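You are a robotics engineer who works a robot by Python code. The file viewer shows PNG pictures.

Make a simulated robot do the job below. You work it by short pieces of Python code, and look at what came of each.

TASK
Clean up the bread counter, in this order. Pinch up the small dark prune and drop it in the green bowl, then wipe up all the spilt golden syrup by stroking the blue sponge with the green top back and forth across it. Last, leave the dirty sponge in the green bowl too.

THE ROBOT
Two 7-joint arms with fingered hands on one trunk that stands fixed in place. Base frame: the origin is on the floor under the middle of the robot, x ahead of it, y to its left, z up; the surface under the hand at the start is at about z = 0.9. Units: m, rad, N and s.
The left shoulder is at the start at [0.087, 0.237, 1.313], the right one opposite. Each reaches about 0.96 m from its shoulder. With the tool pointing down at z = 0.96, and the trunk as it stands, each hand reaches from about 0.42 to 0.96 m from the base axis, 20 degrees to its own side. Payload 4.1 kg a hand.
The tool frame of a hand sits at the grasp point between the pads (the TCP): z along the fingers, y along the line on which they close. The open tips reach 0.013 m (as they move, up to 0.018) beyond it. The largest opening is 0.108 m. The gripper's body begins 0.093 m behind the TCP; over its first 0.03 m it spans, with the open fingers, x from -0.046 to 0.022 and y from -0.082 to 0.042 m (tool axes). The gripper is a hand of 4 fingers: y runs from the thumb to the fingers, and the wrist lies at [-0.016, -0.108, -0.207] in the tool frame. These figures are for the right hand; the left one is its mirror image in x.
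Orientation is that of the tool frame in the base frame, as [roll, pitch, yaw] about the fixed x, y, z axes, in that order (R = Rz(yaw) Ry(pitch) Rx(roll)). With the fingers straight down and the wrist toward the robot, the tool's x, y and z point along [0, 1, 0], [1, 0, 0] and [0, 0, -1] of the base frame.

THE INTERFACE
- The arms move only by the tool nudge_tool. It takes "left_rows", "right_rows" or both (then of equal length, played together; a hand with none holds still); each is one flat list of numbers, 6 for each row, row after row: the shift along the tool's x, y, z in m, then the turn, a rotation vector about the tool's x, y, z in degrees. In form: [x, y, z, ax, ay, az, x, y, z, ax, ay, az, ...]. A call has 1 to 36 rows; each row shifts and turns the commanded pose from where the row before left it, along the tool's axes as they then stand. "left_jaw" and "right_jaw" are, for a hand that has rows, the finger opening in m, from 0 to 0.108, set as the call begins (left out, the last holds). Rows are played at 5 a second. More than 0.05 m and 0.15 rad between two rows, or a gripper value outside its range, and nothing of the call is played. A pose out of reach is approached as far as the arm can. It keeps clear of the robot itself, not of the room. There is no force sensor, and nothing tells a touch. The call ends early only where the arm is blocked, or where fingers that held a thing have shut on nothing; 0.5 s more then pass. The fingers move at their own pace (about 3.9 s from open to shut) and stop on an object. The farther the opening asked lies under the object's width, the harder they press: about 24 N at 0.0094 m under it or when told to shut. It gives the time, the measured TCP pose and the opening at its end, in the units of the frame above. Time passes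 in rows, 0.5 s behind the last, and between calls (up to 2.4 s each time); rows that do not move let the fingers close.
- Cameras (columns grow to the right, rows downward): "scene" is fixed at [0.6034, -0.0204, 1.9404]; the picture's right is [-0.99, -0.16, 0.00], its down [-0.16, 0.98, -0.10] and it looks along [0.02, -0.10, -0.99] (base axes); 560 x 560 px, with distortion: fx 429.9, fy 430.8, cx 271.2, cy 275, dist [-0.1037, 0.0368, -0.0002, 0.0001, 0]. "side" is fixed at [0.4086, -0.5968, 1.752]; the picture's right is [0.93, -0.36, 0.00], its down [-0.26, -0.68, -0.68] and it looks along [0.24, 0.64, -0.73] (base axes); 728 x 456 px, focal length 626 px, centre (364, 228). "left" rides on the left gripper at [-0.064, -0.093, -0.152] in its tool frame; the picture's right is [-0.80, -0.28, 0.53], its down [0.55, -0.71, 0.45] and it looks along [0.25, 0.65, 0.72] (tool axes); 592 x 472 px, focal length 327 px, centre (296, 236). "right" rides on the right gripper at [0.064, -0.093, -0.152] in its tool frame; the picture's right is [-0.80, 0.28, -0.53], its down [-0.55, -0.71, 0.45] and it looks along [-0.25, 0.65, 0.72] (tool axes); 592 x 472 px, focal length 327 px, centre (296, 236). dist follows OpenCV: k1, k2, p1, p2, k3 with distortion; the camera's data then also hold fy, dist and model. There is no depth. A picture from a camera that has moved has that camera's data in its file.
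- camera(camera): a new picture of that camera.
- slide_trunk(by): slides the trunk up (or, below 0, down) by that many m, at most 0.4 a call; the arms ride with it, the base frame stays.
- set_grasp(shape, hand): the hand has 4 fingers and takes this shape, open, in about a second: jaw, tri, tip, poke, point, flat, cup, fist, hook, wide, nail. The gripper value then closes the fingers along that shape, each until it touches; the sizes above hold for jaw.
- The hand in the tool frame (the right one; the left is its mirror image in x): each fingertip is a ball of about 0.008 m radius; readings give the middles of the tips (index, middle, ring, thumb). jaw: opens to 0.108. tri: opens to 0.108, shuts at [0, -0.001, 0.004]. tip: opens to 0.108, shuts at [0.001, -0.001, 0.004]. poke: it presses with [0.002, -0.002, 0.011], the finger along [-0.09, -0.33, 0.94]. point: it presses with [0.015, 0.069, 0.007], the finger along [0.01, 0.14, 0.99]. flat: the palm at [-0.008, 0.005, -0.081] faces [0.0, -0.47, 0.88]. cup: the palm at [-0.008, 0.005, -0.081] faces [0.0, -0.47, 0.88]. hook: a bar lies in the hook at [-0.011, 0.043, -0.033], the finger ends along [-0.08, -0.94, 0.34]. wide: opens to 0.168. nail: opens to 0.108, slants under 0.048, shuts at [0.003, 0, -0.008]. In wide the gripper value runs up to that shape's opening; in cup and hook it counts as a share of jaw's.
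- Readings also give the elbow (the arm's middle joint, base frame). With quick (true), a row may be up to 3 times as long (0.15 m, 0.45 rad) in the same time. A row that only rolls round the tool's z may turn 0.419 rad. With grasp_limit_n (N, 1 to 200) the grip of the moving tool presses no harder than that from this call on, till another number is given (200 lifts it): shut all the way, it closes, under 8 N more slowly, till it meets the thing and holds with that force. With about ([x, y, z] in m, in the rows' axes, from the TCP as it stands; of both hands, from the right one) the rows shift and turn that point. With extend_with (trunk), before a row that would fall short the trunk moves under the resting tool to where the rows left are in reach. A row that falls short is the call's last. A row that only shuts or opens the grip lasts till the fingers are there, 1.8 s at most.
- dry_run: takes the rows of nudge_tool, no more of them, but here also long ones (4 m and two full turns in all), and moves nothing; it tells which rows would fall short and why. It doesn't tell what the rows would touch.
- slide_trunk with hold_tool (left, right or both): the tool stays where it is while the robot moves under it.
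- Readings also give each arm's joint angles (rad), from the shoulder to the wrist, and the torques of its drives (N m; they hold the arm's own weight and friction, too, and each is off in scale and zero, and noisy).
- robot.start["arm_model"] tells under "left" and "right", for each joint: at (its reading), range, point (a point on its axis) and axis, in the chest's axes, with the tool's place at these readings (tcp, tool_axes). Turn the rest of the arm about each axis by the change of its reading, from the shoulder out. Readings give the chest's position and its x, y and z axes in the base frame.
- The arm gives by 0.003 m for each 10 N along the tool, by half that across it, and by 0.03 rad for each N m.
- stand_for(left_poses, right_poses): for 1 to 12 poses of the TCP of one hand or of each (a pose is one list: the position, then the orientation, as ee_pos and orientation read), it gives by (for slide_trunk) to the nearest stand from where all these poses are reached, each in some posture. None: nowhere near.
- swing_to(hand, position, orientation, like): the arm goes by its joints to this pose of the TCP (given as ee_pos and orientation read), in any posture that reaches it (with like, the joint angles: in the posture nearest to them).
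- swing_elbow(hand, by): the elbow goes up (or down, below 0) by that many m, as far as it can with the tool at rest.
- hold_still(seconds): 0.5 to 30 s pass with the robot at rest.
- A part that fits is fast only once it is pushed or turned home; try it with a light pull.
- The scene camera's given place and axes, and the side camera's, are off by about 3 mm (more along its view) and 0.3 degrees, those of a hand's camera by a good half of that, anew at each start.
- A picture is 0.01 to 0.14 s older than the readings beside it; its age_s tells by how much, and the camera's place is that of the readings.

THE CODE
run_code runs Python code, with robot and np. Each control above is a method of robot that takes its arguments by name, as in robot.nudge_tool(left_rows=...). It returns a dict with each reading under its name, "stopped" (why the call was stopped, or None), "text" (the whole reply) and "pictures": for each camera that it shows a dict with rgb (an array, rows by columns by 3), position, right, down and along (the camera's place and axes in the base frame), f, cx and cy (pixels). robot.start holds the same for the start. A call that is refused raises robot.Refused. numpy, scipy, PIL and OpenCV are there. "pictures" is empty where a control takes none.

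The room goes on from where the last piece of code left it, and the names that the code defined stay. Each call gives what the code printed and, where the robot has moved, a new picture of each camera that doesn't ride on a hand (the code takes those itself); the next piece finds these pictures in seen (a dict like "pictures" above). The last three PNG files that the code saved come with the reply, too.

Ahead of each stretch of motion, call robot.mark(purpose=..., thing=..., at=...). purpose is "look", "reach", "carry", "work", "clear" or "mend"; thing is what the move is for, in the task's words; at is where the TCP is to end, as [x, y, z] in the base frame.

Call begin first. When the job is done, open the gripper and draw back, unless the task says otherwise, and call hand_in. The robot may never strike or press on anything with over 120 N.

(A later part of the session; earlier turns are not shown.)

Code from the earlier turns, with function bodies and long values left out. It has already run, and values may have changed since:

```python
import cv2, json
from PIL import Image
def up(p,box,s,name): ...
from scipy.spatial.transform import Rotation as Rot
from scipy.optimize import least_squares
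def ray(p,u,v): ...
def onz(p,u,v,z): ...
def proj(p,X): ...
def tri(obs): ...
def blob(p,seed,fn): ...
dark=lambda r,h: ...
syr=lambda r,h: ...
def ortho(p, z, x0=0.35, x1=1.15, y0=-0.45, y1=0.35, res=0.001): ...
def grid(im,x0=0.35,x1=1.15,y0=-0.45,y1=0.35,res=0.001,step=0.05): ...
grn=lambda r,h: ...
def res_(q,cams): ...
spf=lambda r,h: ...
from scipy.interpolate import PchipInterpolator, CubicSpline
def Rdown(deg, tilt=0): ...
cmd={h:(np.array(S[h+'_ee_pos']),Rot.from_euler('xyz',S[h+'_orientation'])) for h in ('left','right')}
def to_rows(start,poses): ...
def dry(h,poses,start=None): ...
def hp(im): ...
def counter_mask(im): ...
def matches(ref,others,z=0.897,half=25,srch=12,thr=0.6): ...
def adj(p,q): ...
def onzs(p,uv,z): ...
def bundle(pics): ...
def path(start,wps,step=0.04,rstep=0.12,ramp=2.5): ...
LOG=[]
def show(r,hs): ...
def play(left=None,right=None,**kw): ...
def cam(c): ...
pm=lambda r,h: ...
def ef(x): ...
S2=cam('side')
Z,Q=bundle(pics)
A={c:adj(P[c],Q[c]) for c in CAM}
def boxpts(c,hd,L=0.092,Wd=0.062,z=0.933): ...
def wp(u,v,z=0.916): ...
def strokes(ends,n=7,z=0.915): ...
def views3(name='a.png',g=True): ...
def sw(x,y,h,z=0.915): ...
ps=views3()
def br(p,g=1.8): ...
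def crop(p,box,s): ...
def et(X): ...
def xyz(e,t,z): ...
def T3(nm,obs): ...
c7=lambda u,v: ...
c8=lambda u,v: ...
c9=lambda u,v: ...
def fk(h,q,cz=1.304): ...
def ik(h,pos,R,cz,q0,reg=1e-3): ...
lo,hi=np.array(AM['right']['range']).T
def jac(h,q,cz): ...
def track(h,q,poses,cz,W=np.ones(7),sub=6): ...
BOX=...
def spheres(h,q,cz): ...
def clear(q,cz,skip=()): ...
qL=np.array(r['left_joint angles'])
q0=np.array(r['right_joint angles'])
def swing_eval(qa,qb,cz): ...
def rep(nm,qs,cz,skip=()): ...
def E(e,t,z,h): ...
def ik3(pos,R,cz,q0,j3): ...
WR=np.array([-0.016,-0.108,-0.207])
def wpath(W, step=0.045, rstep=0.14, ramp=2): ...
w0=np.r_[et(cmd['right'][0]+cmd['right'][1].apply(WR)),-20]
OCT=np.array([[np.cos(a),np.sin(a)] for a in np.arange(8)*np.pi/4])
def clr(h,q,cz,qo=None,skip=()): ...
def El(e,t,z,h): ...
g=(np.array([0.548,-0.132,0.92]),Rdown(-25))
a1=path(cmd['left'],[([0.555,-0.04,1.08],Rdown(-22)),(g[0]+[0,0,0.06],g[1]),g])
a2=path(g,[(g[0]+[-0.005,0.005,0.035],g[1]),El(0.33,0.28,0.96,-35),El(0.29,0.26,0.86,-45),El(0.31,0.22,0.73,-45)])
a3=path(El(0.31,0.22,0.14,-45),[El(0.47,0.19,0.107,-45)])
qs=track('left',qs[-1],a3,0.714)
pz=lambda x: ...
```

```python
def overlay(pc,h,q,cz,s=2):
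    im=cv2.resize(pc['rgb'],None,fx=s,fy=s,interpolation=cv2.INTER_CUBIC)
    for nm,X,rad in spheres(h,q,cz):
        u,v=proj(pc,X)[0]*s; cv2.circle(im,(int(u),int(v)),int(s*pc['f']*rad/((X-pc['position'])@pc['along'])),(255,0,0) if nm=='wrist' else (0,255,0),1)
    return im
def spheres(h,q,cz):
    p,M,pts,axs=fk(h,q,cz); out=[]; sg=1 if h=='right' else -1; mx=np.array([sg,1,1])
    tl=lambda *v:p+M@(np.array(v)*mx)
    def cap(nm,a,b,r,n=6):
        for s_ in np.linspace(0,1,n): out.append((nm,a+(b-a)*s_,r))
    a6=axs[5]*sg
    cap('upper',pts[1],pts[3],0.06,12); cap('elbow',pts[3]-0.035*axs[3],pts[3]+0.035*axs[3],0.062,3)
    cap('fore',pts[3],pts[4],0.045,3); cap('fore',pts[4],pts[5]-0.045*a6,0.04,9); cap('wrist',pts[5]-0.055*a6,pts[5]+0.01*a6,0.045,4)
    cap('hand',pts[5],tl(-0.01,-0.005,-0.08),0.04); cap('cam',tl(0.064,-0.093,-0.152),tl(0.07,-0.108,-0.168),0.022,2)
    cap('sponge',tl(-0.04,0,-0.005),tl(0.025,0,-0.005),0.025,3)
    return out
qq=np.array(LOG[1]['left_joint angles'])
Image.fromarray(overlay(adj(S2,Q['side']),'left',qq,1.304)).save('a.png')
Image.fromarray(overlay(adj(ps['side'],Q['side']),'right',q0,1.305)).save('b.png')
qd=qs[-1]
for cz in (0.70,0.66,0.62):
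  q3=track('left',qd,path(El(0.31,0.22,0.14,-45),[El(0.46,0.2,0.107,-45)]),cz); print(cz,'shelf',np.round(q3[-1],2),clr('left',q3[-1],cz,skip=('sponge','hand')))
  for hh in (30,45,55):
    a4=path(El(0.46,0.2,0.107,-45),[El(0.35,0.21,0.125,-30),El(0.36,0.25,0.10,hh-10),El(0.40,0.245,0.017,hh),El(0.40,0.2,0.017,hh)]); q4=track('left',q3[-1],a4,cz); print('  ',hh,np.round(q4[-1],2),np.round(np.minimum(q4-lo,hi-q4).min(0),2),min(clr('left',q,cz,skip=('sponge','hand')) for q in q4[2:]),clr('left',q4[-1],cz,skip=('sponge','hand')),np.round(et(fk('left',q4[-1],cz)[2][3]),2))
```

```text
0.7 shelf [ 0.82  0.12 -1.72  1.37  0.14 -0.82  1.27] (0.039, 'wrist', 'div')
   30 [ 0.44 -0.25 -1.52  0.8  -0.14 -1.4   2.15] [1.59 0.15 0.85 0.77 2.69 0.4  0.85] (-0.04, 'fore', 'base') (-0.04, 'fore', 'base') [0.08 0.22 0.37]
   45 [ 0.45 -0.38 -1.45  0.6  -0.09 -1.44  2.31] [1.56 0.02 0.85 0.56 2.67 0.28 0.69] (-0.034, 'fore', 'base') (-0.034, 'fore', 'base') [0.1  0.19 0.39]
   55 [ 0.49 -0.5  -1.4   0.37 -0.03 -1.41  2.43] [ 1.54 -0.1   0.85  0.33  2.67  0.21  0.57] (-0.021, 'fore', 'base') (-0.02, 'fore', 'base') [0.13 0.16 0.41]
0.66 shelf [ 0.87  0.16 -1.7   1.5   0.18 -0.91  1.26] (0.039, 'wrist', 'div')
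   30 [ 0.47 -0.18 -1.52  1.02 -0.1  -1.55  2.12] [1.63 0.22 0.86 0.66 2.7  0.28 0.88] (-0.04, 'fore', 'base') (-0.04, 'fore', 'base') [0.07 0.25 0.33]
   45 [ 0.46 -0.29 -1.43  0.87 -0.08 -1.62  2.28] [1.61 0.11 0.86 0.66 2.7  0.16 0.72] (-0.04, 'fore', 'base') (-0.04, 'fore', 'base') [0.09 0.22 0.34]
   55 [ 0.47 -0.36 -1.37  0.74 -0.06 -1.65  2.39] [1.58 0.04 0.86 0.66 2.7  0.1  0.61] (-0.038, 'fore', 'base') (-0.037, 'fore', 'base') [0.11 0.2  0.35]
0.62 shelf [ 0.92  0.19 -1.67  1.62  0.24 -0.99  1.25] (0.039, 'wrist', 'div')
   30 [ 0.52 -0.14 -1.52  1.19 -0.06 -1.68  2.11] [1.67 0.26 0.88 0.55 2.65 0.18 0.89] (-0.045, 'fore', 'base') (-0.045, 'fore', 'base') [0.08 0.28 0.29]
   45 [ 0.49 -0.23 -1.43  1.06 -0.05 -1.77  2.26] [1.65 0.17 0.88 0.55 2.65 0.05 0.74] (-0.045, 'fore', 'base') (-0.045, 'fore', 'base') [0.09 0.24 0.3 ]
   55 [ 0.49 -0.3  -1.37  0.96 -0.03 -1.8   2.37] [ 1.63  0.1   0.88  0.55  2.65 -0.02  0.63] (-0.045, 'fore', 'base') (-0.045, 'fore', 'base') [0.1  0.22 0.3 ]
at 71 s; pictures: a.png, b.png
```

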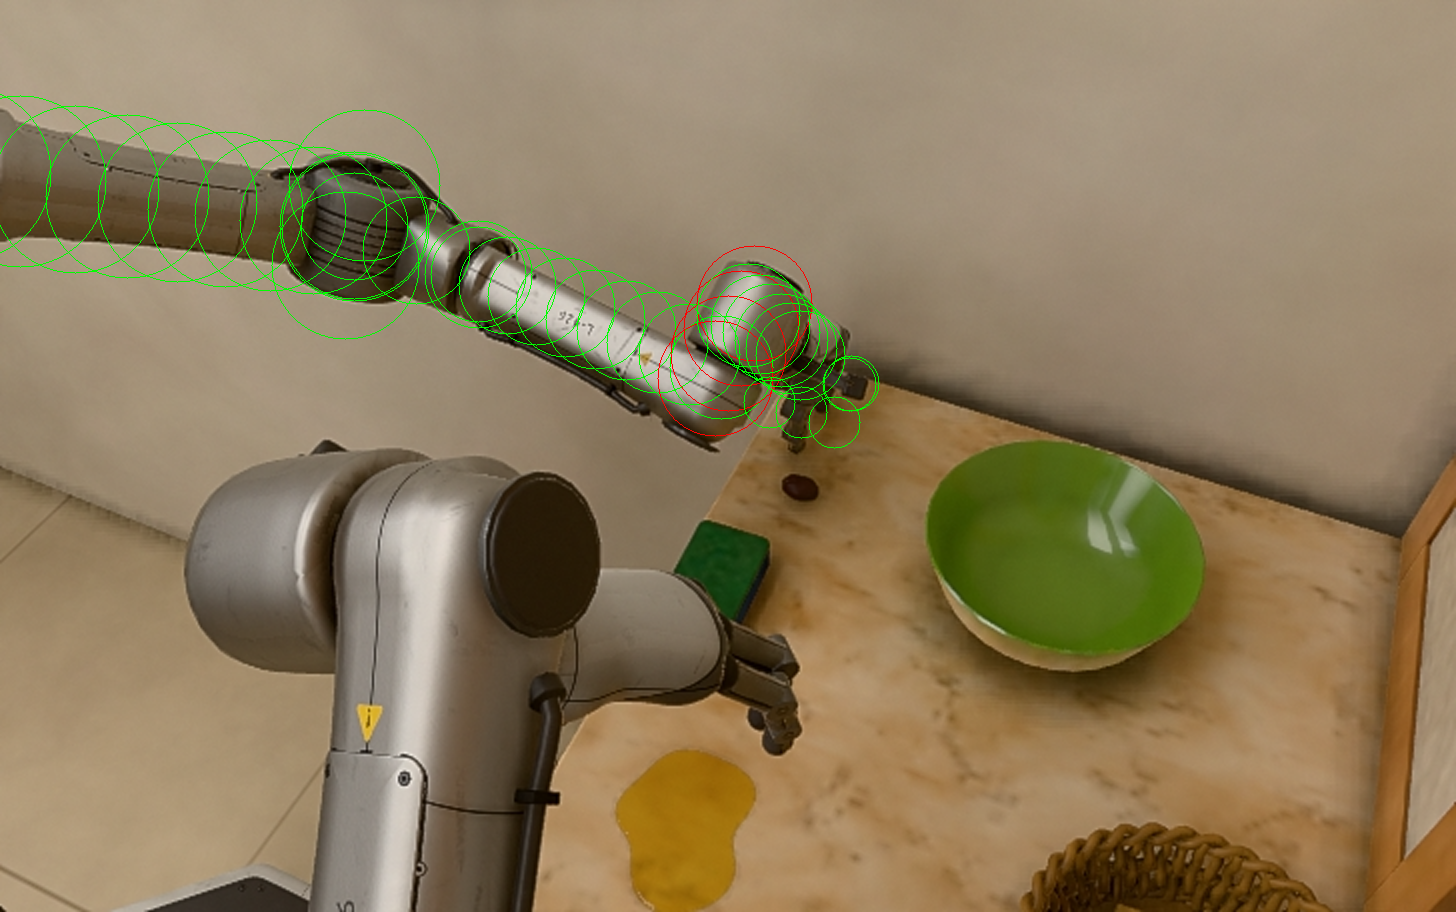

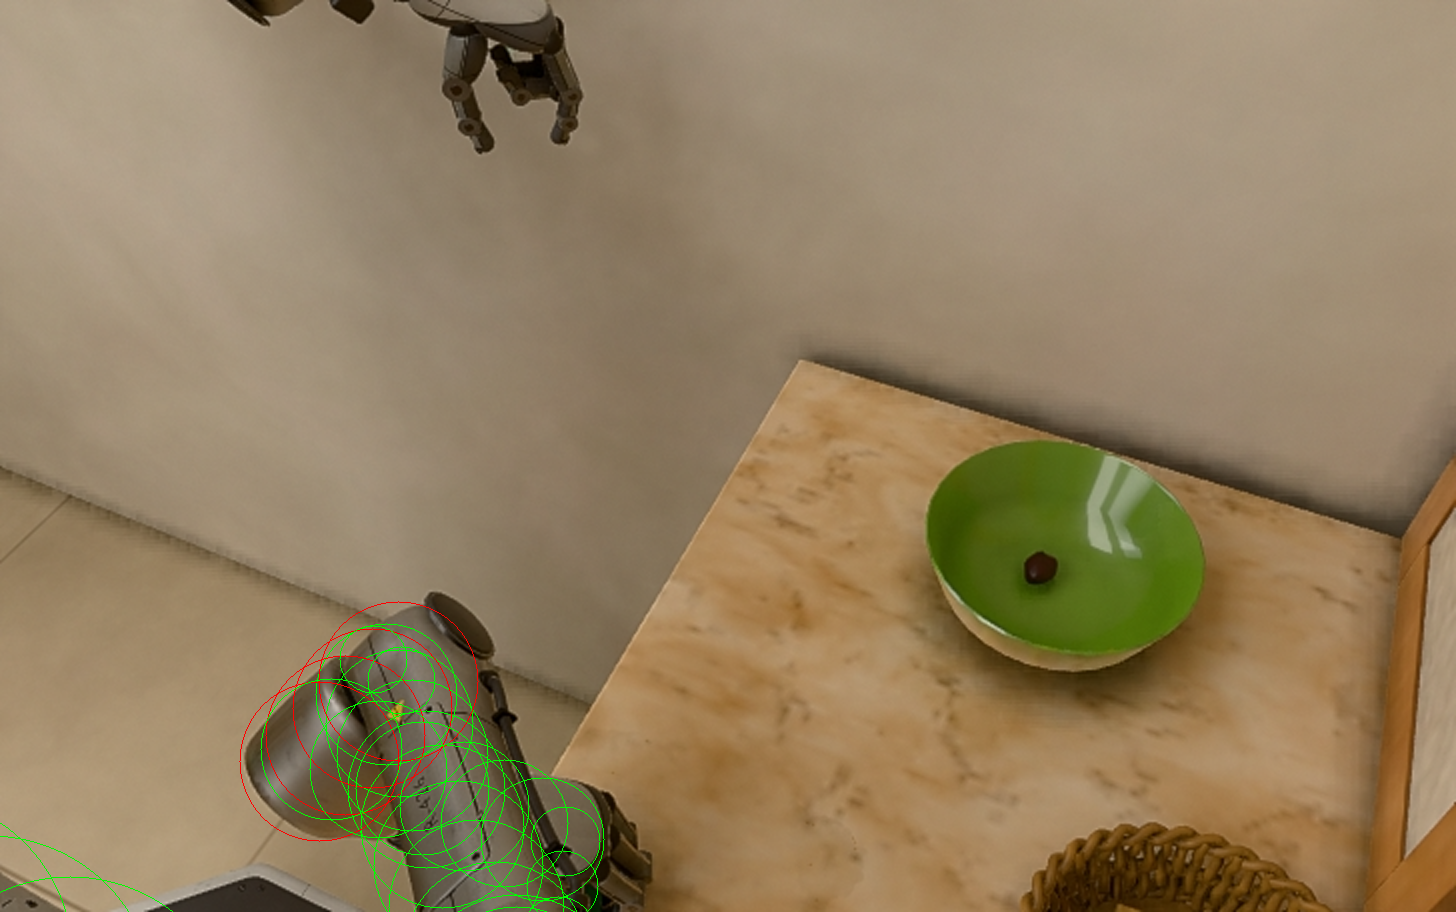

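```python
def spheres(h,q,cz):
    p,M,pts,axs=fk(h,q,cz); out=[]; sg=1 if h=='right' else -1; mx=np.array([sg,1,1])
    tl=lambda *v:p+M@(np.array(v)*mx)
    def cap(nm,a,b,r,n=6):
        for s_ in np.linspace(0,1,n): out.append((nm,a+(b-a)*s_,r))
    a6=axs[5]*sg
    cap('upper',pts[1],pts[3],0.055,12); cap('elbow',pts[3]-0.02*axs[3],pts[3]+0.02*axs[3],0.06,3)
    cap('fore',pts[3],pts[4],0.045,3); cap('fore',pts[4],pts[5]-0.06*a6,0.04,9); cap('wrist',pts[5]-0.07*a6,pts[5]+0.01*a6,0.045,4)
    cap('hand',pts[5],tl(-0.01,-0.005,-0.08),0.04); cap('cam',tl(0.064,-0.093,-0.152),tl(0.07,-0.108,-0.168),0.022,2)
    cap('sponge',tl(-0.04,0,-0.005),tl(0.025,0,-0.005),0.025,3)
    return out
for cz in (0.70,0.66):
  q3=track('left',qd,path(El(0.31,0.22,0.14,-45),[El(0.46,0.19,0.107,-45)]),cz); print(cz,'shelf',np.round(q3[-1],2),clr('left',q3[-1],cz,skip=('sponge','hand')))
  for hh in (-105,-120,-135):
    a4=path(El(0.46,0.19,0.107,-45),[El(0.36,0.2,0.125,-60),El(0.34,0.24,0.08,hh+10),El(0.375,0.245,0.017,hh),El(0.375,0.21,0.017,hh)]); q4=track('left',q3[-1],a4,cz); print('  ',hh,np.round(q4[-1],2),np.round(np.minimum(q4-lo,hi-q4).min(0),2),min(clr('left',q,cz,skip=('sponge','hand')) for q in q4[2:]),clr('left',q4[-1],cz,skip=('sponge','hand')),np.round(et(fk('left',q4[-1],cz)[2][3]),2))
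# right: last stroke, lift, park
rel=sw(0.535,-0.145,-25)
qr=track('right',q0,path(cmd['right'],[rel,(rel[0]+[0,0,0.10],rel[1])]),1.305)[-1]; print('right lifted',np.round(qr,2))
for qp in ([2.6,0.55,-1.5,1.5,-2.3,0.9,-1.4],[2.65,0.45,-1.6,1.4,-2.3,0.8,-1.4],[2.6,0.4,-1.7,1.2,-2.3,0.8,-1.4],[2.7,0.6,-1.7,1.5,-2.3,0.8,-1.4]):
    qp=np.array(qp); p,M,pts,_=fk('right',qp)
    print(qp,'elb',np.round(et(pts[3]),2),'wr',np.round(pts[5],2),'tcp',np.round(p,2),'z',np.round(M[:,2],2),'y',np.round(M[:,1],2),min(clr('right',qp,cz) for cz in np.arange(0.66,1.31,0.02)), min(clr('right',qr+(qp-qr)*s_,1.305,qL) for s_ in np.linspace(0,1,20)))
```

```text
0.7 shelf [ 0.82  0.1  -1.72  1.36  0.13 -0.83  1.27] (0.027, 'wrist', 'base')
   -105 [ 1.04  0.08 -2.3   1.07  0.3   0.17  0.8 ] [1.9  0.48 0.25 0.8  2.56 1.16 1.73] (0.006, 'wrist', 'base') (0.048, 'wrist', 'div') [0.14 0.42 0.48]
   -120 [ 1.1  -0.02 -2.48  0.92  0.31  0.42  0.75] [1.79 0.38 0.07 0.8  2.55 1.16 1.73] (0.006, 'wrist', 'base') (0.025, 'wrist', 'div') [0.17 0.39 0.5 ]
   -135 [ 1.1  -0.13 -2.63  0.72  0.28  0.68  0.71] [ 1.7   0.28 -0.09  0.62  2.57  1.16  1.74] (0.001, 'wrist', 'div') (0.001, 'wrist', 'div') [0.18 0.36 0.49]
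0.66 shelf [ 0.87  0.14 -1.7   1.5   0.18 -0.93  1.26] (0.026, 'wrist', 'base')
   -105 [ 1.13  0.14 -2.27  1.27  0.4   0.07  0.72] [1.82 0.54 0.27 0.67 2.46 1.07 1.75] (0.006, 'wrist', 'base') (0.048, 'wrist', 'div') [0.15 0.44 0.48]
   -120 [ 1.23  0.03 -2.45  1.15  0.42  0.33  0.68] [1.7  0.43 0.09 0.67 2.44 1.07 1.75] (0.006, 'wrist', 'base') (0.025, 'wrist', 'div') [0.19 0.42 0.5 ]
   -135 [ 1.27 -0.08 -2.6   0.99  0.39  0.57  0.64] [ 1.59  0.32 -0.06  0.67  2.48  1.08  1.75] (0.001, 'wrist', 'div') (0.001, 'wrist', 'div') [0.21 0.38 0.5 ]
right lifted [ 1.32  0.87 -1.35  2.08 -2.29  1.67 -1.23]
[ 2.6   0.55 -1.5   1.5  -2.3   0.9  -1.4 ] elb [0.33 0.06 1.67] wr [0.34 0.13 1.64] tcp [0.52 0.28 1.64] z [ 0.73  0.51 -0.46] y [0.4  0.22 0.89] (0.053, 'upper', 'counter') (0.095, 'sponge', 'counter')
[ 2.65  0.45 -1.6   1.4  -2.3   0.8  -1.4 ] elb [0.29 0.08 1.67] wr [0.35 0.17 1.63] tcp [0.53 0.31 1.63] z [ 0.74  0.5  -0.46] y [0.36 0.29 0.89] (0.079, 'upper', 'counter') (0.089, 'cam', 'other cam')
[ 2.6  0.4 -1.7  1.2 -2.3  0.8 -1.4] elb [0.3  0.1  1.66] wr [0.42 0.16 1.64] tcp [0.63 0.28 1.65] z [ 0.81  0.4  -0.42] y [0.39 0.15 0.91] (0.073, 'upper', 'counter') (0.072, 'sponge', 'wall')
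[ 2.7  0.6 -1.7  1.5 -2.3  0.8 -1.4] elb [0.32 0.03 1.69] wr [0.37 0.1  1.65] tcp [0.56 0.23 1.66] z [ 0.8   0.42 -0.42] y [0.34 0.25 0.91] (0.066, 'upper', 'counter') (0.095, 'sponge', 'counter')
at 71 s; pictures: none, as the robot has not moved
```

```python
rel=sw(0.535,-0.145,-25,0.918)
pp=path(cmd['right'],[sw(0.465,-0.175,-25),sw(0.515,-0.148,-25),rel],step=0.014,ramp=2)
robot.mark(purpose='work',thing='spilt golden syrup',at=[float(x) for x in rel[0]])
r=play(right=pp)
qp=np.array([2.7,0.5,-1.65,1.4,-2.3,0.8,-1.4])
lift=(rel[0]+[0,0,0.07],rel[1])
qr=track('right',r['right_joint angles'],[lift],1.305)[-1]
fkp=lambda h,q,cz:(lambda o:(o[0],Rot.from_matrix(o[1])))(fk(h,q,cz))
park=path(cmd['right'],[lift]+[fkp('right',qr+(qp-qr)*s_,1.305) for s_ in (0.25,0.5,0.75,1)],step=0.047,rstep=0.14)
qs=track('right',r['right_joint angles'],park,1.305); print(len(park),np.round(qs[-1],2),np.round(np.minimum(qs-lo,hi-qs).min(0),2),min(clr('right',q,1.305,qL) for q in qs[3:]),min(clr('right',qs[-1],cz) for cz in np.arange(0.66,1.31,0.02)))
print(robot.dry_run(right_rows=to_rows(cmd['right'],park))['text'])
ps=views3()
```

```text
t 73.7 stopped None
  right ee_pos [0.536, -0.1363, 0.9196]
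  right orientation [3.141, 0.003, 1.134]
  right width 0.0376
  right fingertips [[0.0088, 0.0293, 0.0043], [-0.0095, 0.0279, 0.0051], [-0.0283, 0.0325, -0.0003], [-0.0024, -0.0281, 0.0041]]
  right joint angles [1.19, 0.794, -1.442, 2.004, -2.477, 1.6, -1.176]
  right joint torques [23.09, 7.19, 6.54, 2.14, -0.13, 0.08, 0.15]
  right elbow [0.421, -0.4178, 1.2412]
  cmd [ 0.5384 -0.1377  0.918 ] [3.1416 0.     1.1345]
23 [ 2.25  0.45 -0.98  1.44 -2.56  1.12 -1.88] [0.71 0.85 1.14 0.45 0.31 0.35 1.12] (0.099, 'cam', 'other cam') (-0.028, 'elbow', 'counter')
every row is in reach
right fingertips at the last pose, as now bent (base frame): [[0.546, 0.302, 1.698], [0.556, 0.286, 1.696], [0.563, 0.269, 1.703], [0.534, 0.278, 1.645]]
at 74 s; pictures: scene, side, a.png
```

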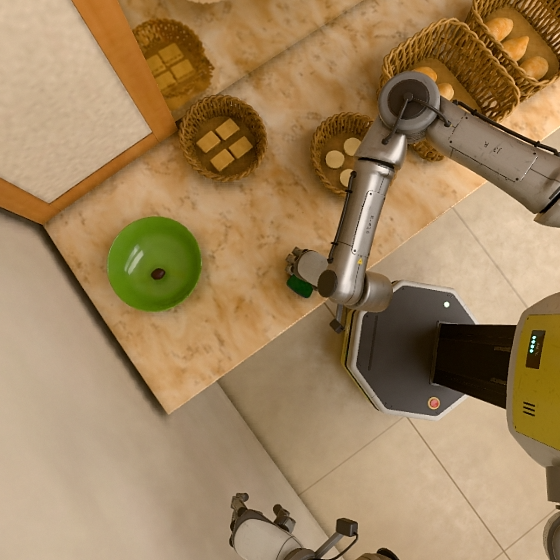

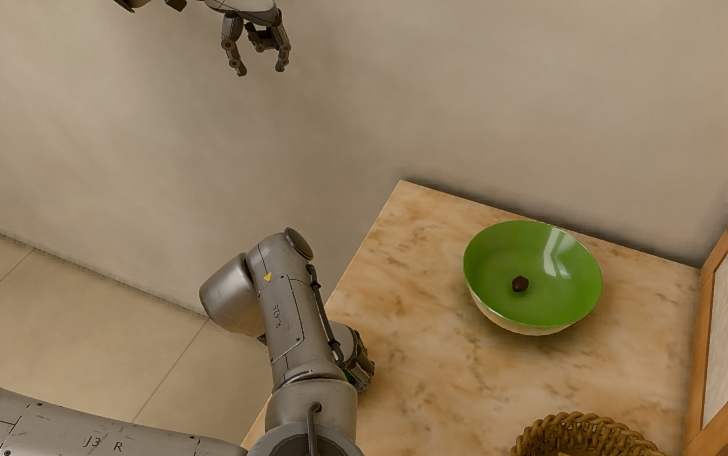

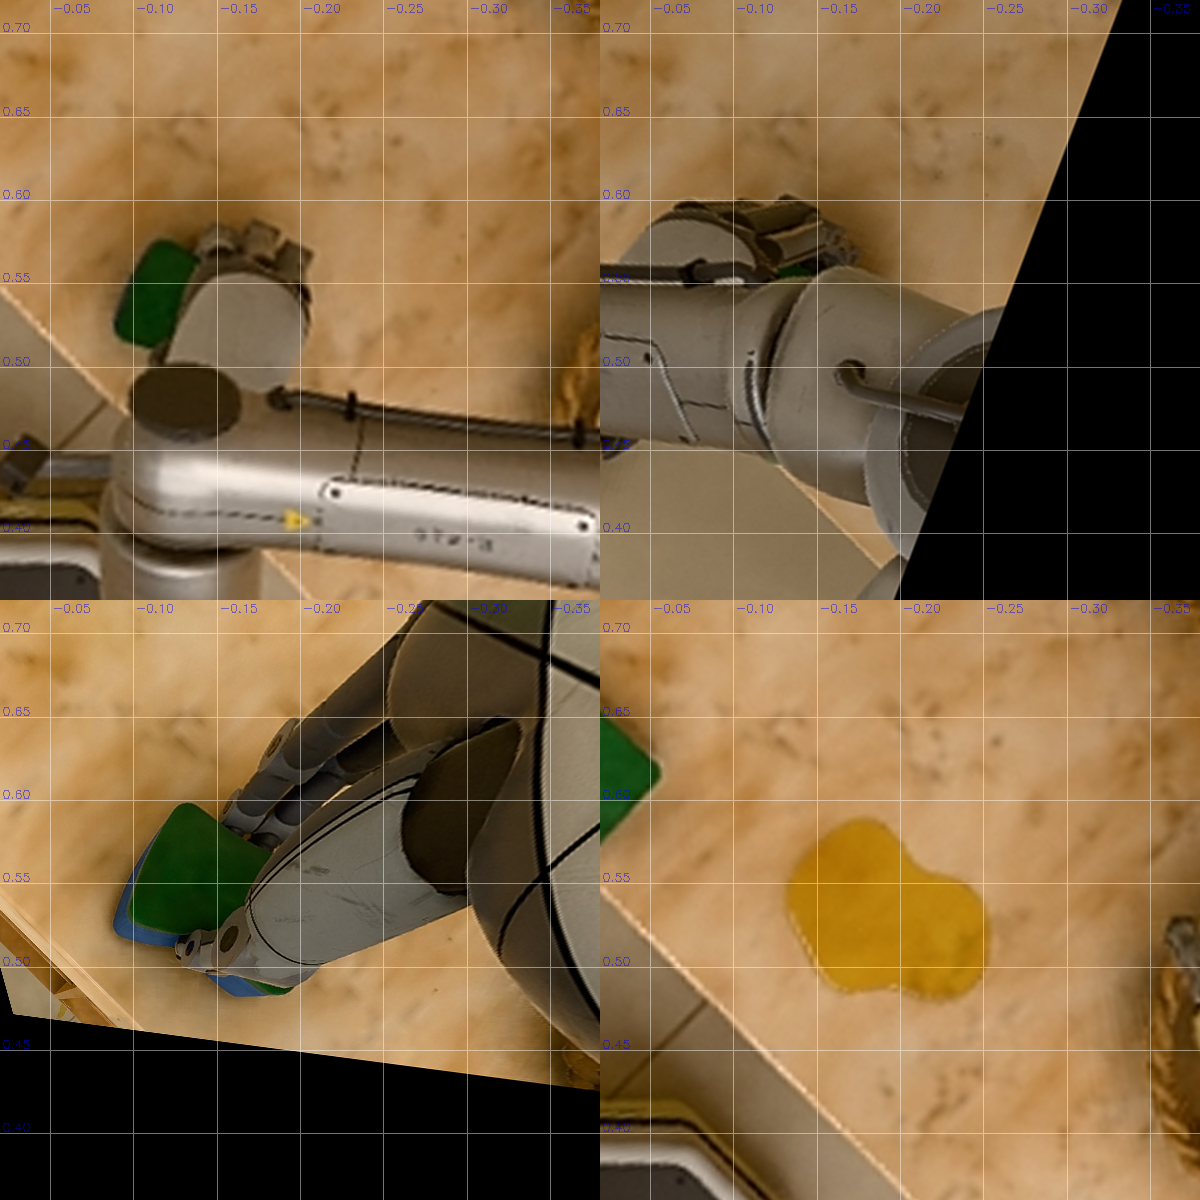

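```python
pk=fkp('right',qp,1.305)
robot.mark(purpose='mend',thing='spilt golden syrup',at=[float(x) for x in pk[0]])
r=play(right=[cmd['right']],right_jaw=0.08)
r=play(right=path(cmd['right'],[(rel[0]+[0,0,0.11],rel[1])],step=0.035))
try:
    r=robot.swing_to(hand='right',position=pz(pk)[:3],orientation=pz(pk)[3:],like=[float(x) for x in qp]); LOG.append(r); cmd['right']=pk; show(r,['right'])
    qR=np.array(r['right_joint angles']); print(min(clr('right',qR,cz) for cz in np.arange(0.66,1.31,0.02)))
except robot.Refused as e: print(e)
ps=views3()
```

```text
t 75.6 stopped None
  right ee_pos [0.5361, -0.1364, 0.9192]
  right orientation [3.139, 0.003, 1.134]
  right width 0.0789
  right fingertips [[0.0091, 0.0463, 0.0039], [-0.0091, 0.048, 0.0041], [-0.028, 0.0477, 0.0009], [-0.0047, -0.0482, 0.0021]]
  right joint angles [1.19, 0.792, -1.442, 2.004, -2.48, 1.602, -1.175]
  right joint torques [23.71, 6.33, 6.75, 2.25, 0.13, 0.14, 0.04]
  right elbow [0.4173, -0.4195, 1.2405]
  cmd [ 0.5384 -0.1377  0.918 ] [3.1416 0.     1.1345]
t 77.4 stopped None
  right ee_pos [0.5375, -0.1353, 1.0307]
  right orientation [3.138, 0.001, 1.135]
  right width 0.0782
  right fingertips [[0.0091, 0.0463, 0.0039], [-0.0091, 0.048, 0.0041], [-0.028, 0.0477, 0.0009], [-0.0047, -0.0482, 0.0021]]
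  right joint angles [1.349, 0.878, -1.33, 2.098, -2.26, 1.698, -1.222]
  right joint torques [22.64, 5.91, 6.65, 0.23, 0.09, 0.13, 0.03]
  right elbow [0.423, -0.4315, 1.3114]
  cmd [ 0.5384 -0.1377  1.028 ] [3.1416 0.     1.1345]
t 81.0 stopped None
  right ee_pos [0.5405, 0.2836, 1.671]
  right orientation [1.989, 0.053, 2.124]
  right width 0.0782
  right fingertips [[0.0091, 0.0463, 0.0039], [-0.0091, 0.048, 0.0041], [-0.028, 0.0477, 0.0009], [-0.0047, -0.0482, 0.0021]]
  right joint angles [2.69, 0.513, -1.62, 1.412, -2.299, 0.822, -1.428]
  right joint torques [14.87, 12.92, 2.96, -8.31, -0.7, 0.23, 0.15]
  right elbow [0.2476, -0.1734, 1.6825]
  cmd [0.5412 0.2838 1.6707] [1.9846 0.0506 2.1278]
(0.078, 'upper', 'counter')
at 81 s; pictures: scene, side, a.png
```

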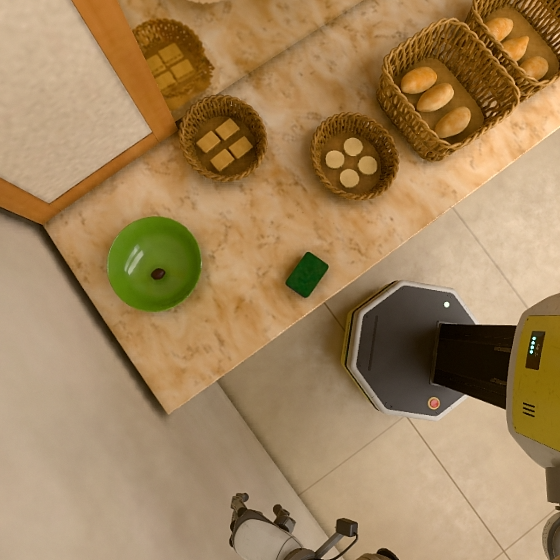

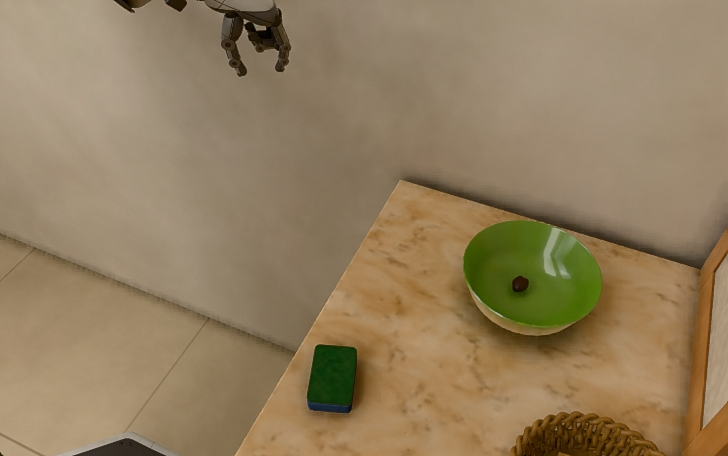

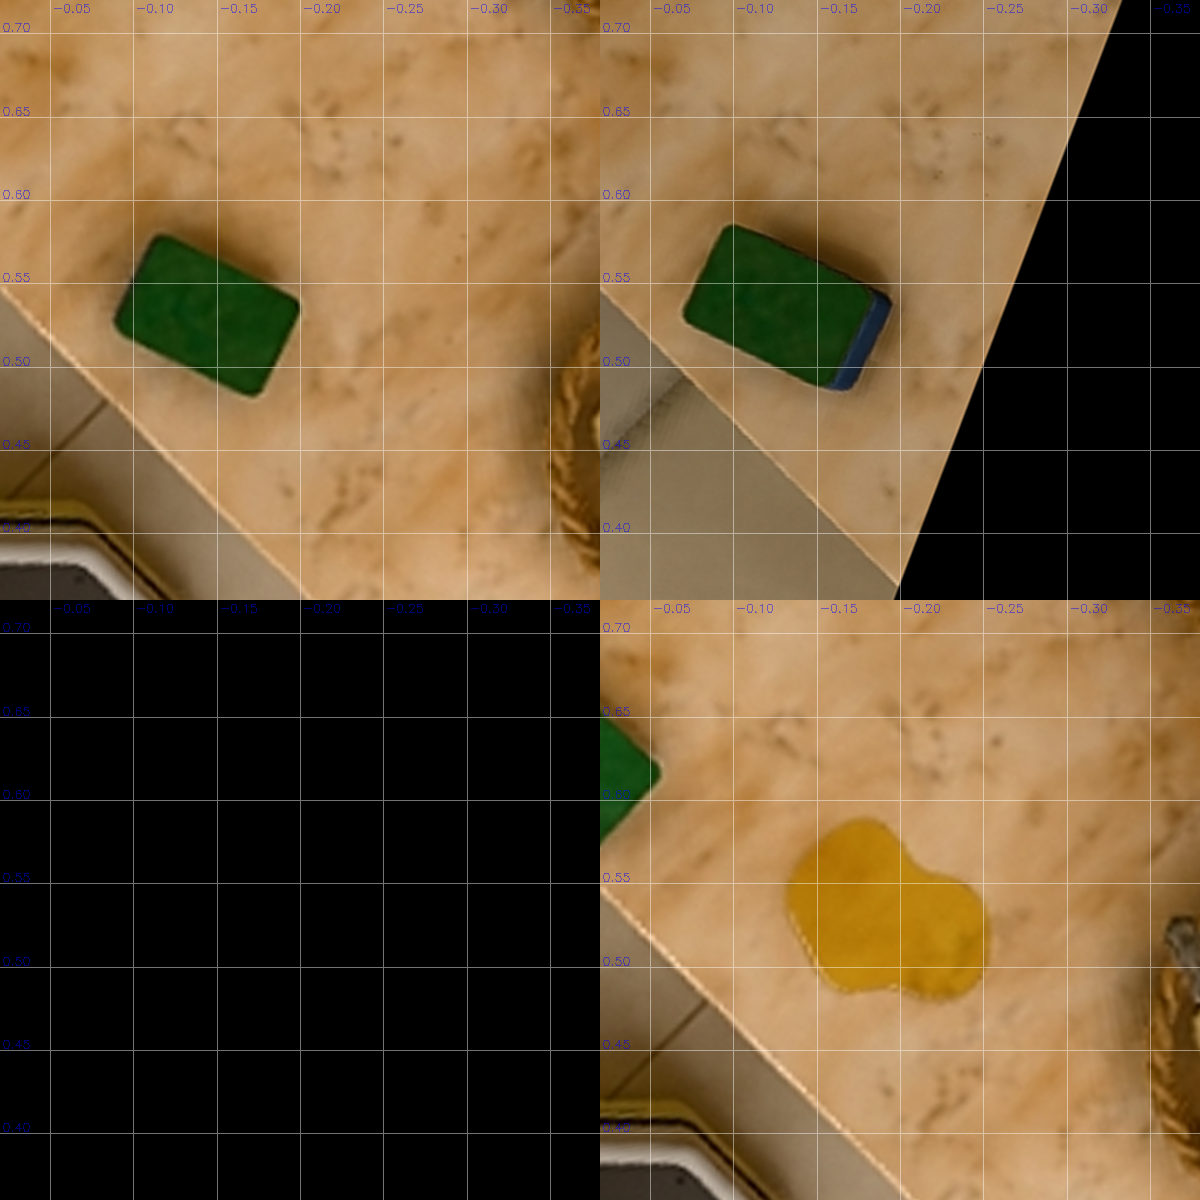

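```python
b=blob(ps['scene'],(307,274),lambda r,h:(h[...,0]>38)&(h[...,0]<85)&(h[...,1]>100))
rect=cv2.minAreaRect((onzs(A['scene'],b[1]+.5,0.931)[:,:2]*1000).astype(np.float32)); print(rect)
sc=np.array(rect[0])/1000; hd=rect[2]-90 if rect[1][0]>rect[1][1] else rect[2]-180
assert abs(hd+25)<5
gx=sc-0.019*Rdown(hd).apply([1,0,0])[:2]+[0.0012,0]
robot.mark(purpose='mend',thing='blue sponge with the green top',at=[float(gx[0]),float(gx[1]),0.921])
r=robot.set_grasp(shape='jaw',hand='left'); show(r,['left'])
pp=path(cmd['left'],[([0.54,-0.06,1.07],Rdown(hd+3)),([gx[0],gx[1],0.975],Rdown(hd)),([gx[0],gx[1],0.9195],Rdown(hd))],step=0.042,ramp=3.5)
r=play(left=pp,left_jaw=0.088,grasp_limit_n=20)
L6=cam('left'); up(L6,(0,0,592,472),2,'a.png'); print(L6['position'])
```

```text
((532.9479370117188, -140.286376953125), (93.35700988769531, 62.39971160888672), 64.11618041992188)
t 81.9 stopped None
  left ee_pos [0.568, 0.2909, 1.1805]
  left orientation [3.139, -0.001, 1.427]
  left width 0.0998
  left fingertips [[-0.0074, 0.0578, 0.0049], [0.0096, 0.054, 0.0036], [0.0277, 0.0542, 0.0023], [0.0068, -0.0603, 0.0015]]
  left joint angles [1.059, 1.489, -0.913, 2.379, 1.122, -1.225, 1.108]
  left joint torques [12.15, 9.19, 11.6, -1.76, -1.2, 0.29, -0.01]
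  left elbow [0.2431, 0.584, 1.3568]
  cmd [0.57 0.29 1.18] [-3.1416  0.      1.4312]
t 85.8 stopped None
  left ee_pos [0.5251, -0.1565, 0.9206]
  left orientation [-3.141, 0.004, 1.117]
  left width 0.086
  left fingertips [[-0.0085, 0.0521, 0.0041], [0.0094, 0.0523, 0.0039], [0.0283, 0.0521, 0.0002], [0.0061, -0.051, 0.0023]]
  left joint angles [1.101, 0.267, -1.51, 1.833, 0.41, -1.356, 1.463]
  left joint torques [15.32, 2.51, 11.04, 3.19, -1.38, -0.03, 0.05]
  left elbow [0.4301, 0.2432, 1.1415]
  cmd [ 0.5259 -0.1574  0.9195] [-3.1416  0.      1.119 ]
[ 0.4136 -0.1747  1.0725]
at 86 s; pictures: scene, side, a.png
```

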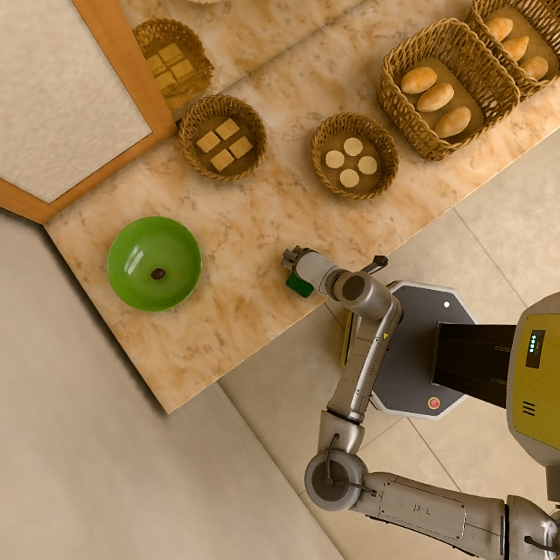

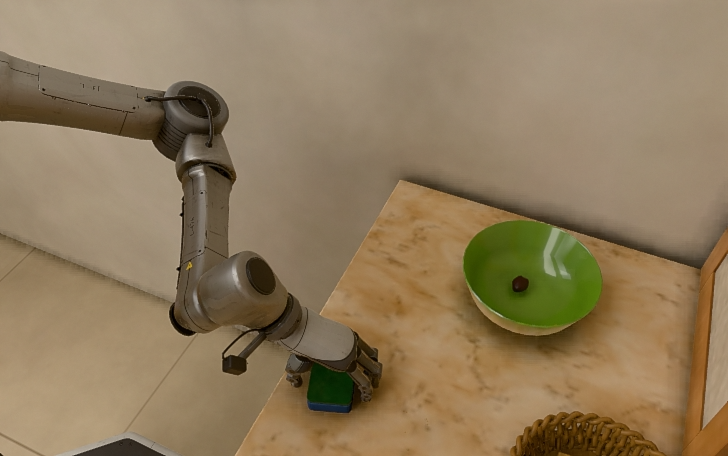

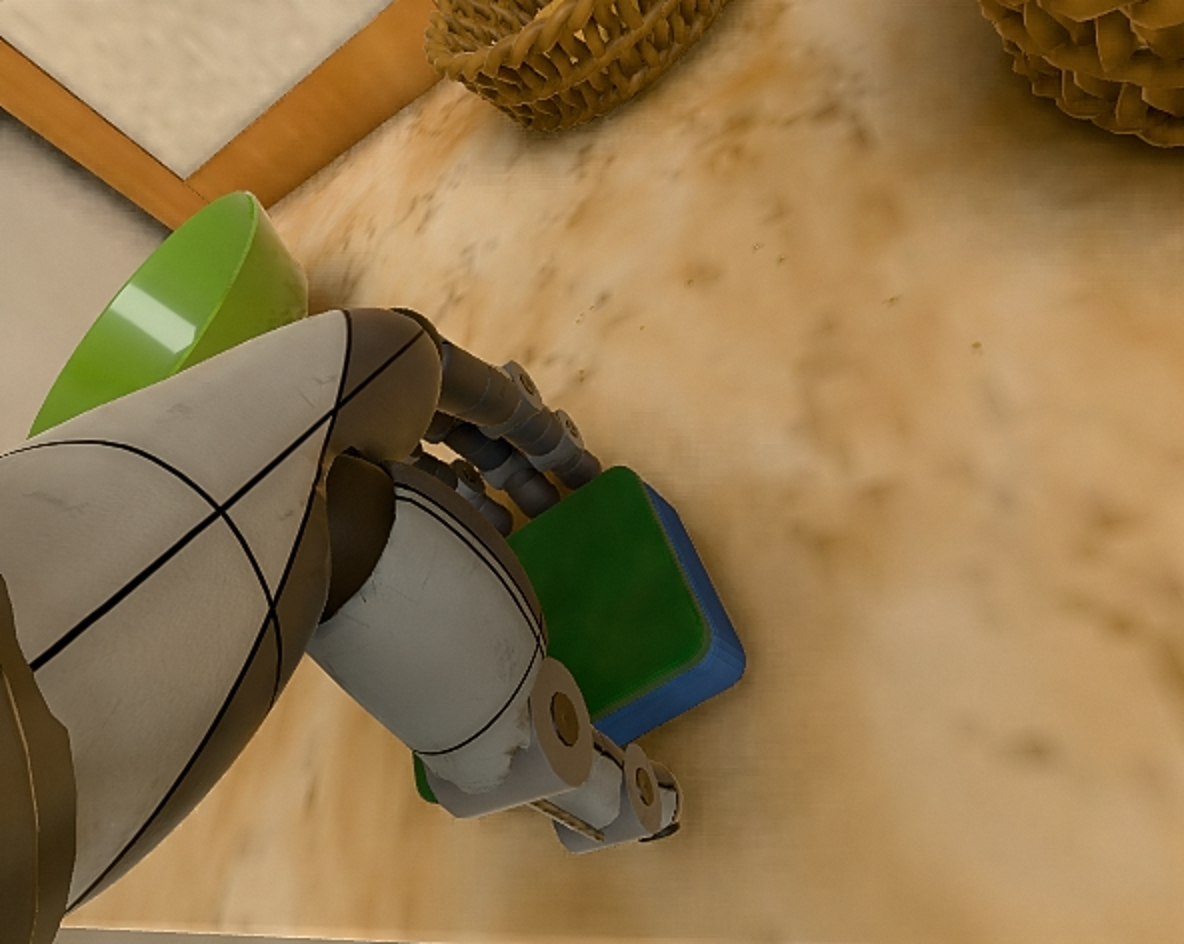

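```python
r=play(left=[cmd['left']],left_jaw=0.036)
L7=cam('left'); up(L7,(0,0,592,472),2,'a.png'); print(L7['position'])
S7=cam('side');C7=cam('scene')
Image.fromarray(np.hstack([crop(br(S7,1.3),(270,310,400,440),6),crop(C7,(270,235,348,313),10)])).save('b.png')
```

```text
t 87.5 stopped None
  left ee_pos [0.5249, -0.1561, 0.9208]
  left orientation [3.14, 0.004, 1.117]
  left width 0.0339
  left fingertips [[-0.0088, 0.021, 0.0035], [0.0102, 0.023, 0.0032], [0.0279, 0.0244, 0.0013], [0.0014, -0.02, 0.001]]
  left joint angles [1.1, 0.269, -1.51, 1.834, 0.41, -1.356, 1.463]
  left joint torques [15.3, 2.34, 10.88, 2.9, -1.32, -0.02, 0.14]
  left elbow [0.4297, 0.2451, 1.1383]
  cmd [ 0.5259 -0.1574  0.9195] [-3.1416  0.      1.119 ]
[ 0.4134 -0.1742  1.0727]
at 88 s; pictures: scene, side, a.png, b.png
```

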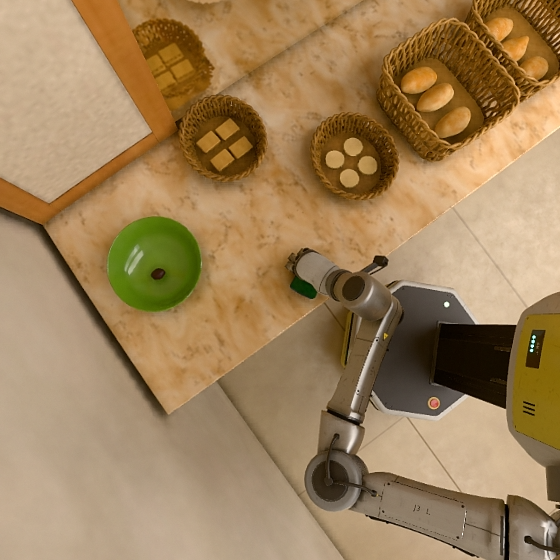

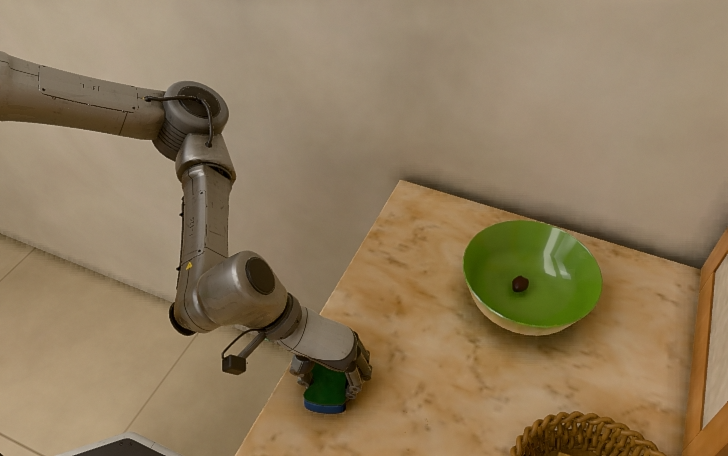

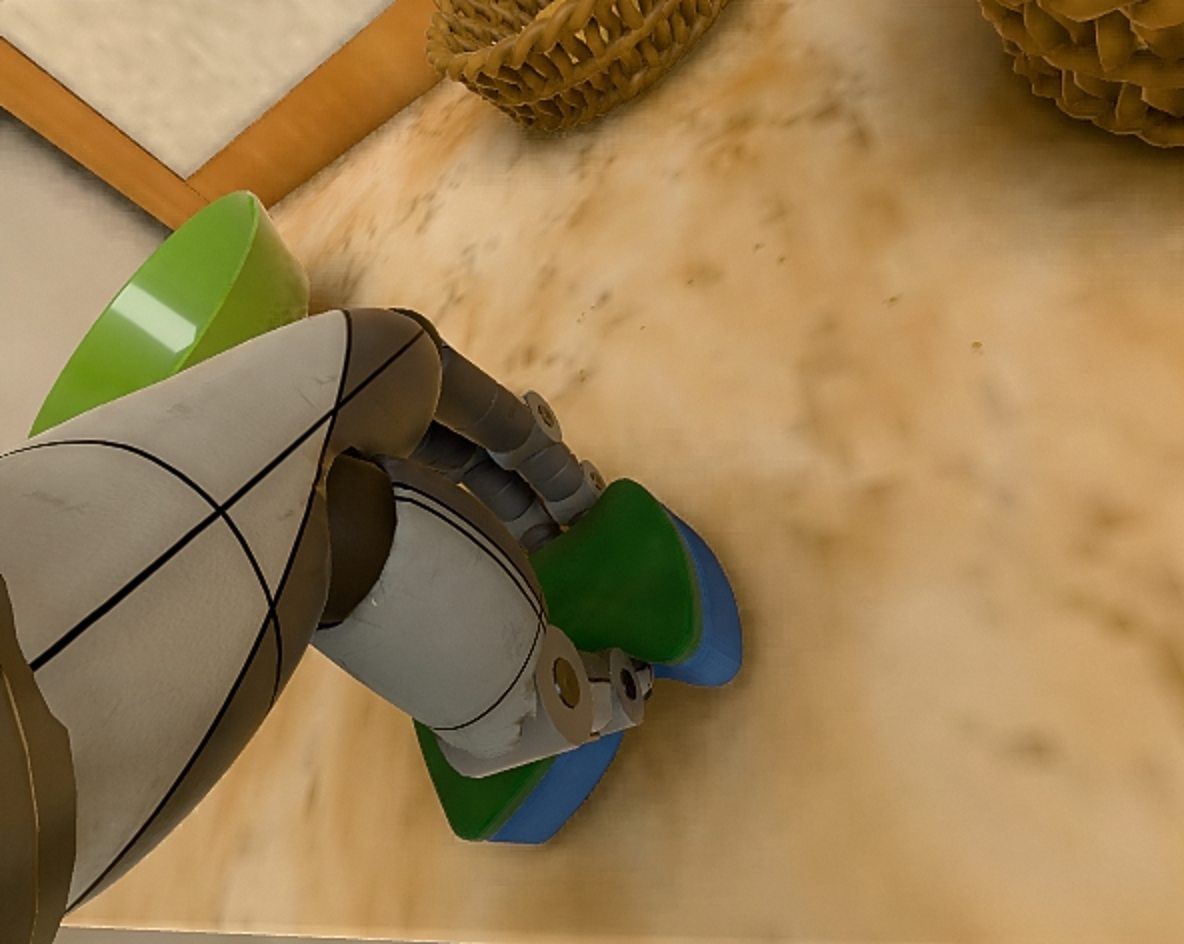

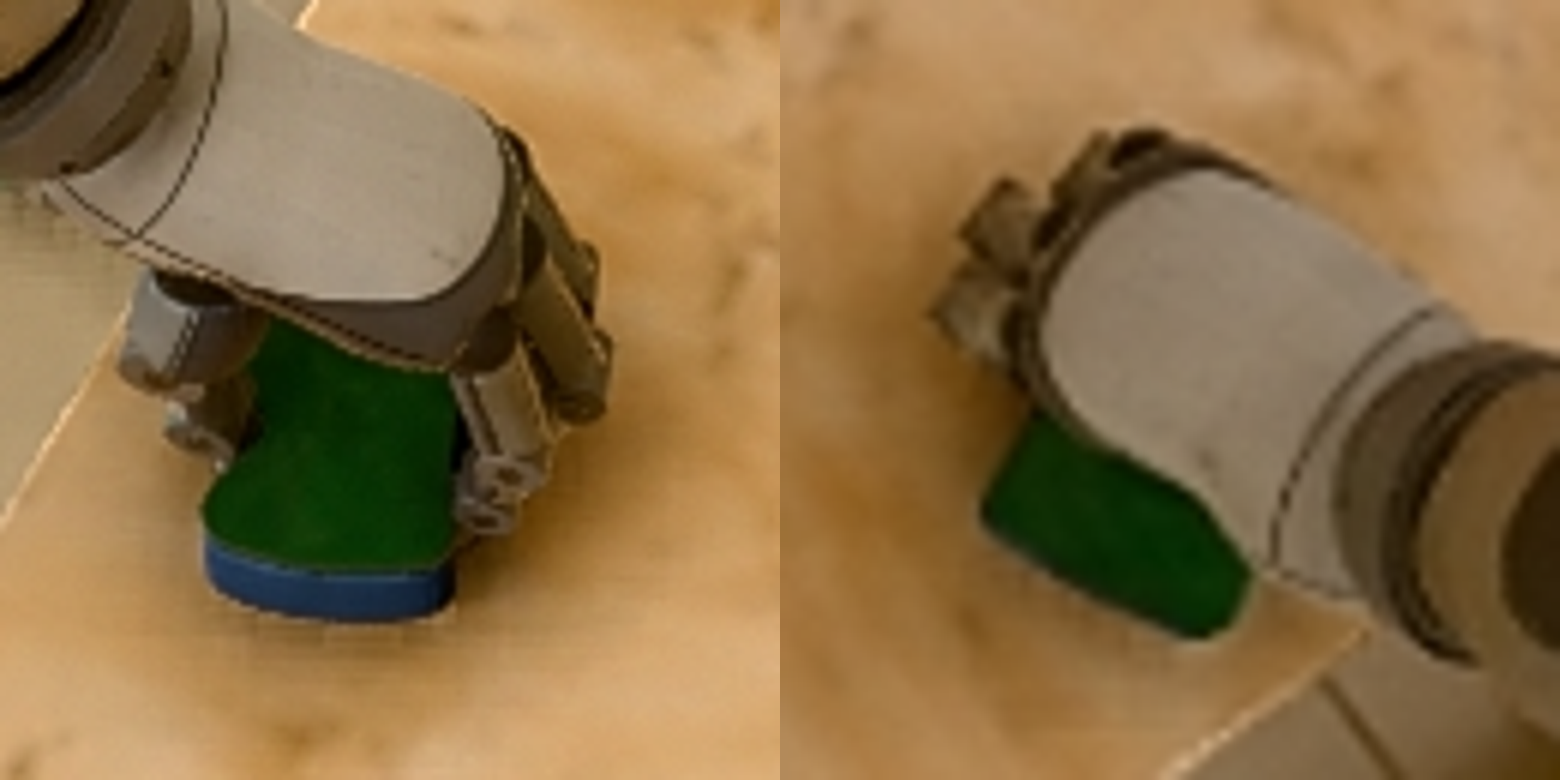

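```python
def tool_of(r,X,h='left'): return Rot.from_euler('xyz',r[h+'_orientation']).inv().apply(np.array(X)-r[h+'_ee_pos'])
print('ring end',[tool_of(r,onz(A['scene'],270+(u-780)/10,235+v/10,0.915)) for u,v in ((978,515),(1205,642),(1252,580))])
print('index end',[tool_of(r,onz(A['side'],270+u/6,310+v/6,0.9)) for u,v in ((210,595),(330,620),(452,608))])
L7a=adj(L7,Q['left']); print('left cam',[tool_of(r,onz(L7a,u/2,v/2,z)) for u,v,z in ((548,843,0.9),(462,840,0.931),(735,682,0.9),(628,478,0.931))])
p0=cmd['left'][0]
pp=path(cmd['left'],[(p0+[-0.005,0.005,0.03],cmd['left'][1]),El(0.35,0.29,0.955,-37),El(0.305,0.305,0.89,-45),El(0.305,0.31,0.80,-45)],step=0.036)
qs=track('left',r['left_joint angles'],pp,1.305); print(np.round(qs[-1],2),np.round(np.minimum(qs-lo,hi-qs).min(0),2),[clr('left',q,1.305,qR,('sponge',)) for q in qs[-3:]],min(clr('left',qs[-1],cz,qR) for cz in np.arange(0.68,1.31,0.02)))
print(np.round([et(p[0]) for p in pp],3))
t=robot.dry_run(left_rows=to_rows(cmd['left'],pp))['text'];print(t); assert 'every row' in t
robot.mark(purpose='mend',thing='spilt golden syrup',at=[float(x) for x in xyz(0.305,0.31,0.40)])
r=play(left=pp)
ql=np.array(r['left_joint angles']); qR=np.array(r['right_joint angles'])
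c1=min(clr('left',ql,cz) for cz in np.arange(0.9,1.31,0.02)); c2=min(clr('right',qR,cz) for cz in np.arange(0.9,1.31,0.02)); print(c1,c2)
assert c1[0]>0.03 and c2[0]>0.05 and not r['stopped']
L8=cam('left'); ps=views3('b.png')
r=robot.slide_trunk(by=-0.4); LOG.append(r)
for h in cmd: cmd[h]=(cmd[h][0]+[0,0,-0.4],cmd[h][1])
show(r,['left','right']); print(r['chest position'])
L9=cam('left'); Image.fromarray(np.vstack([crop(L8,(0,0,592,472),2),crop(L9,(0,0,592,472),2)])).save('a.png')
```

```text
ring end [array([0.0625, 0.018 , 0.0056]), array([ 0.056 , -0.0434,  0.0055]), array([ 0.0375, -0.0442,  0.0056])]
index end [array([-0.0291, -0.0356,  0.0209]), array([-0.0329, -0.0055,  0.0209]), array([-0.0272,  0.0236,  0.0209])]
left cam [array([ 0.0492, -0.0463,  0.0205]), array([ 0.0542, -0.0447, -0.0105]), array([-0.0217, -0.0314,  0.0208]), array([-0.0262,  0.0255, -0.0101])]
[ 0.79  0.67 -1.69  2.03  0.06 -0.95  1.23] [1.84 0.67 0.88 0.2  2.41 0.59 1.54] [(0.063, 'hand', 'counter'), (0.062, 'hand', 'counter'), (0.061, 'hand', 'counter')] (0.056, 'wrist', 'base')
[[0.482 0.259 0.93 ]
 [0.473 0.26  0.95 ]
 [0.44  0.267 0.953]
 [0.407 0.275 0.954]
 [0.374 0.283 0.955]
 [0.341 0.293 0.953]
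 [0.319 0.3   0.928]
 [0.306 0.304 0.898]
 [0.304 0.306 0.864]
 [0.304 0.308 0.83 ]
 [0.304 0.309 0.808]
 [0.305 0.31  0.8  ]]
every row is in reach
left fingertips at the last pose, as now bent (base frame): [[0.443, -0.019, 0.797], [0.457, -0.007, 0.797], [0.47, 0.006, 0.802], [0.414, 0.026, 0.798]]
t 91.1 stopped None
  left ee_pos [0.4336, 0.0047, 0.8013]
  left orientation [3.139, 0.001, 0.783]
  left width 0.0344
  left fingertips [[-0.009, 0.023, 0.0047], [0.0089, 0.0245, 0.0052], [0.027, 0.0252, 0.0007], [0.0028, -0.0326, 0.0041]]
  left joint angles [0.796, 0.67, -1.702, 2.04, 0.045, -0.956, 1.246]
  left joint torques [11.55, 4.69, 8.25, 5.09, -1.13, 0.22, -0.01]
  left elbow [0.345, 0.4174, 1.0967]
  cmd [0.4349 0.0044 0.8   ] [-3.1416  0.      0.7854]
(0.063, 'hand', 'counter') (0.133, 'upper', 'counter')
t 96.4 stopped None
  left ee_pos [0.4334, 0.0051, 0.4029]
  left orientation [3.135, 0.0, 0.784]
  left width 0.0344
  left fingertips [[-0.009, 0.023, 0.0047], [0.0089, 0.0245, 0.0052], [0.027, 0.0252, 0.0007], [0.0028, -0.0326, 0.0041]]
  left joint angles [0.799, 0.672, -1.7, 2.046, 0.049, -0.96, 1.246]
  left joint torques [13.15, 4.56, 8.13, 4.79, -1.03, 0.11, 0.05]
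  left elbow [0.3472, 0.4178, 0.6955]
  cmd [0.4349 0.0044 0.4   ] [-3.1416  0.      0.7854]
  right ee_pos [0.5399, 0.2841, 1.2717]
  right orientation [1.988, 0.052, 2.125]
  right width 0.0782
  right fingertips [[0.0091, 0.0463, 0.0039], [-0.0091, 0.048, 0.0041], [-0.028, 0.0477, 0.0009], [-0.0047, -0.0482, 0.0021]]
  right joint angles [2.688, 0.508, -1.62, 1.4, -2.295, 0.817, -1.435]
  right joint torques [15.45, 12.64, 3.5, -8.84, -0.73, 0.16, 0.03]
  right elbow [0.2467, -0.173, 1.2863]
  cmd [0.5412 0.2838 1.2707] [1.9846 0.0506 2.1278]
[0.0024, 0.0018, 0.904]
at 96 s; pictures: scene, side, b.png, a.png
```

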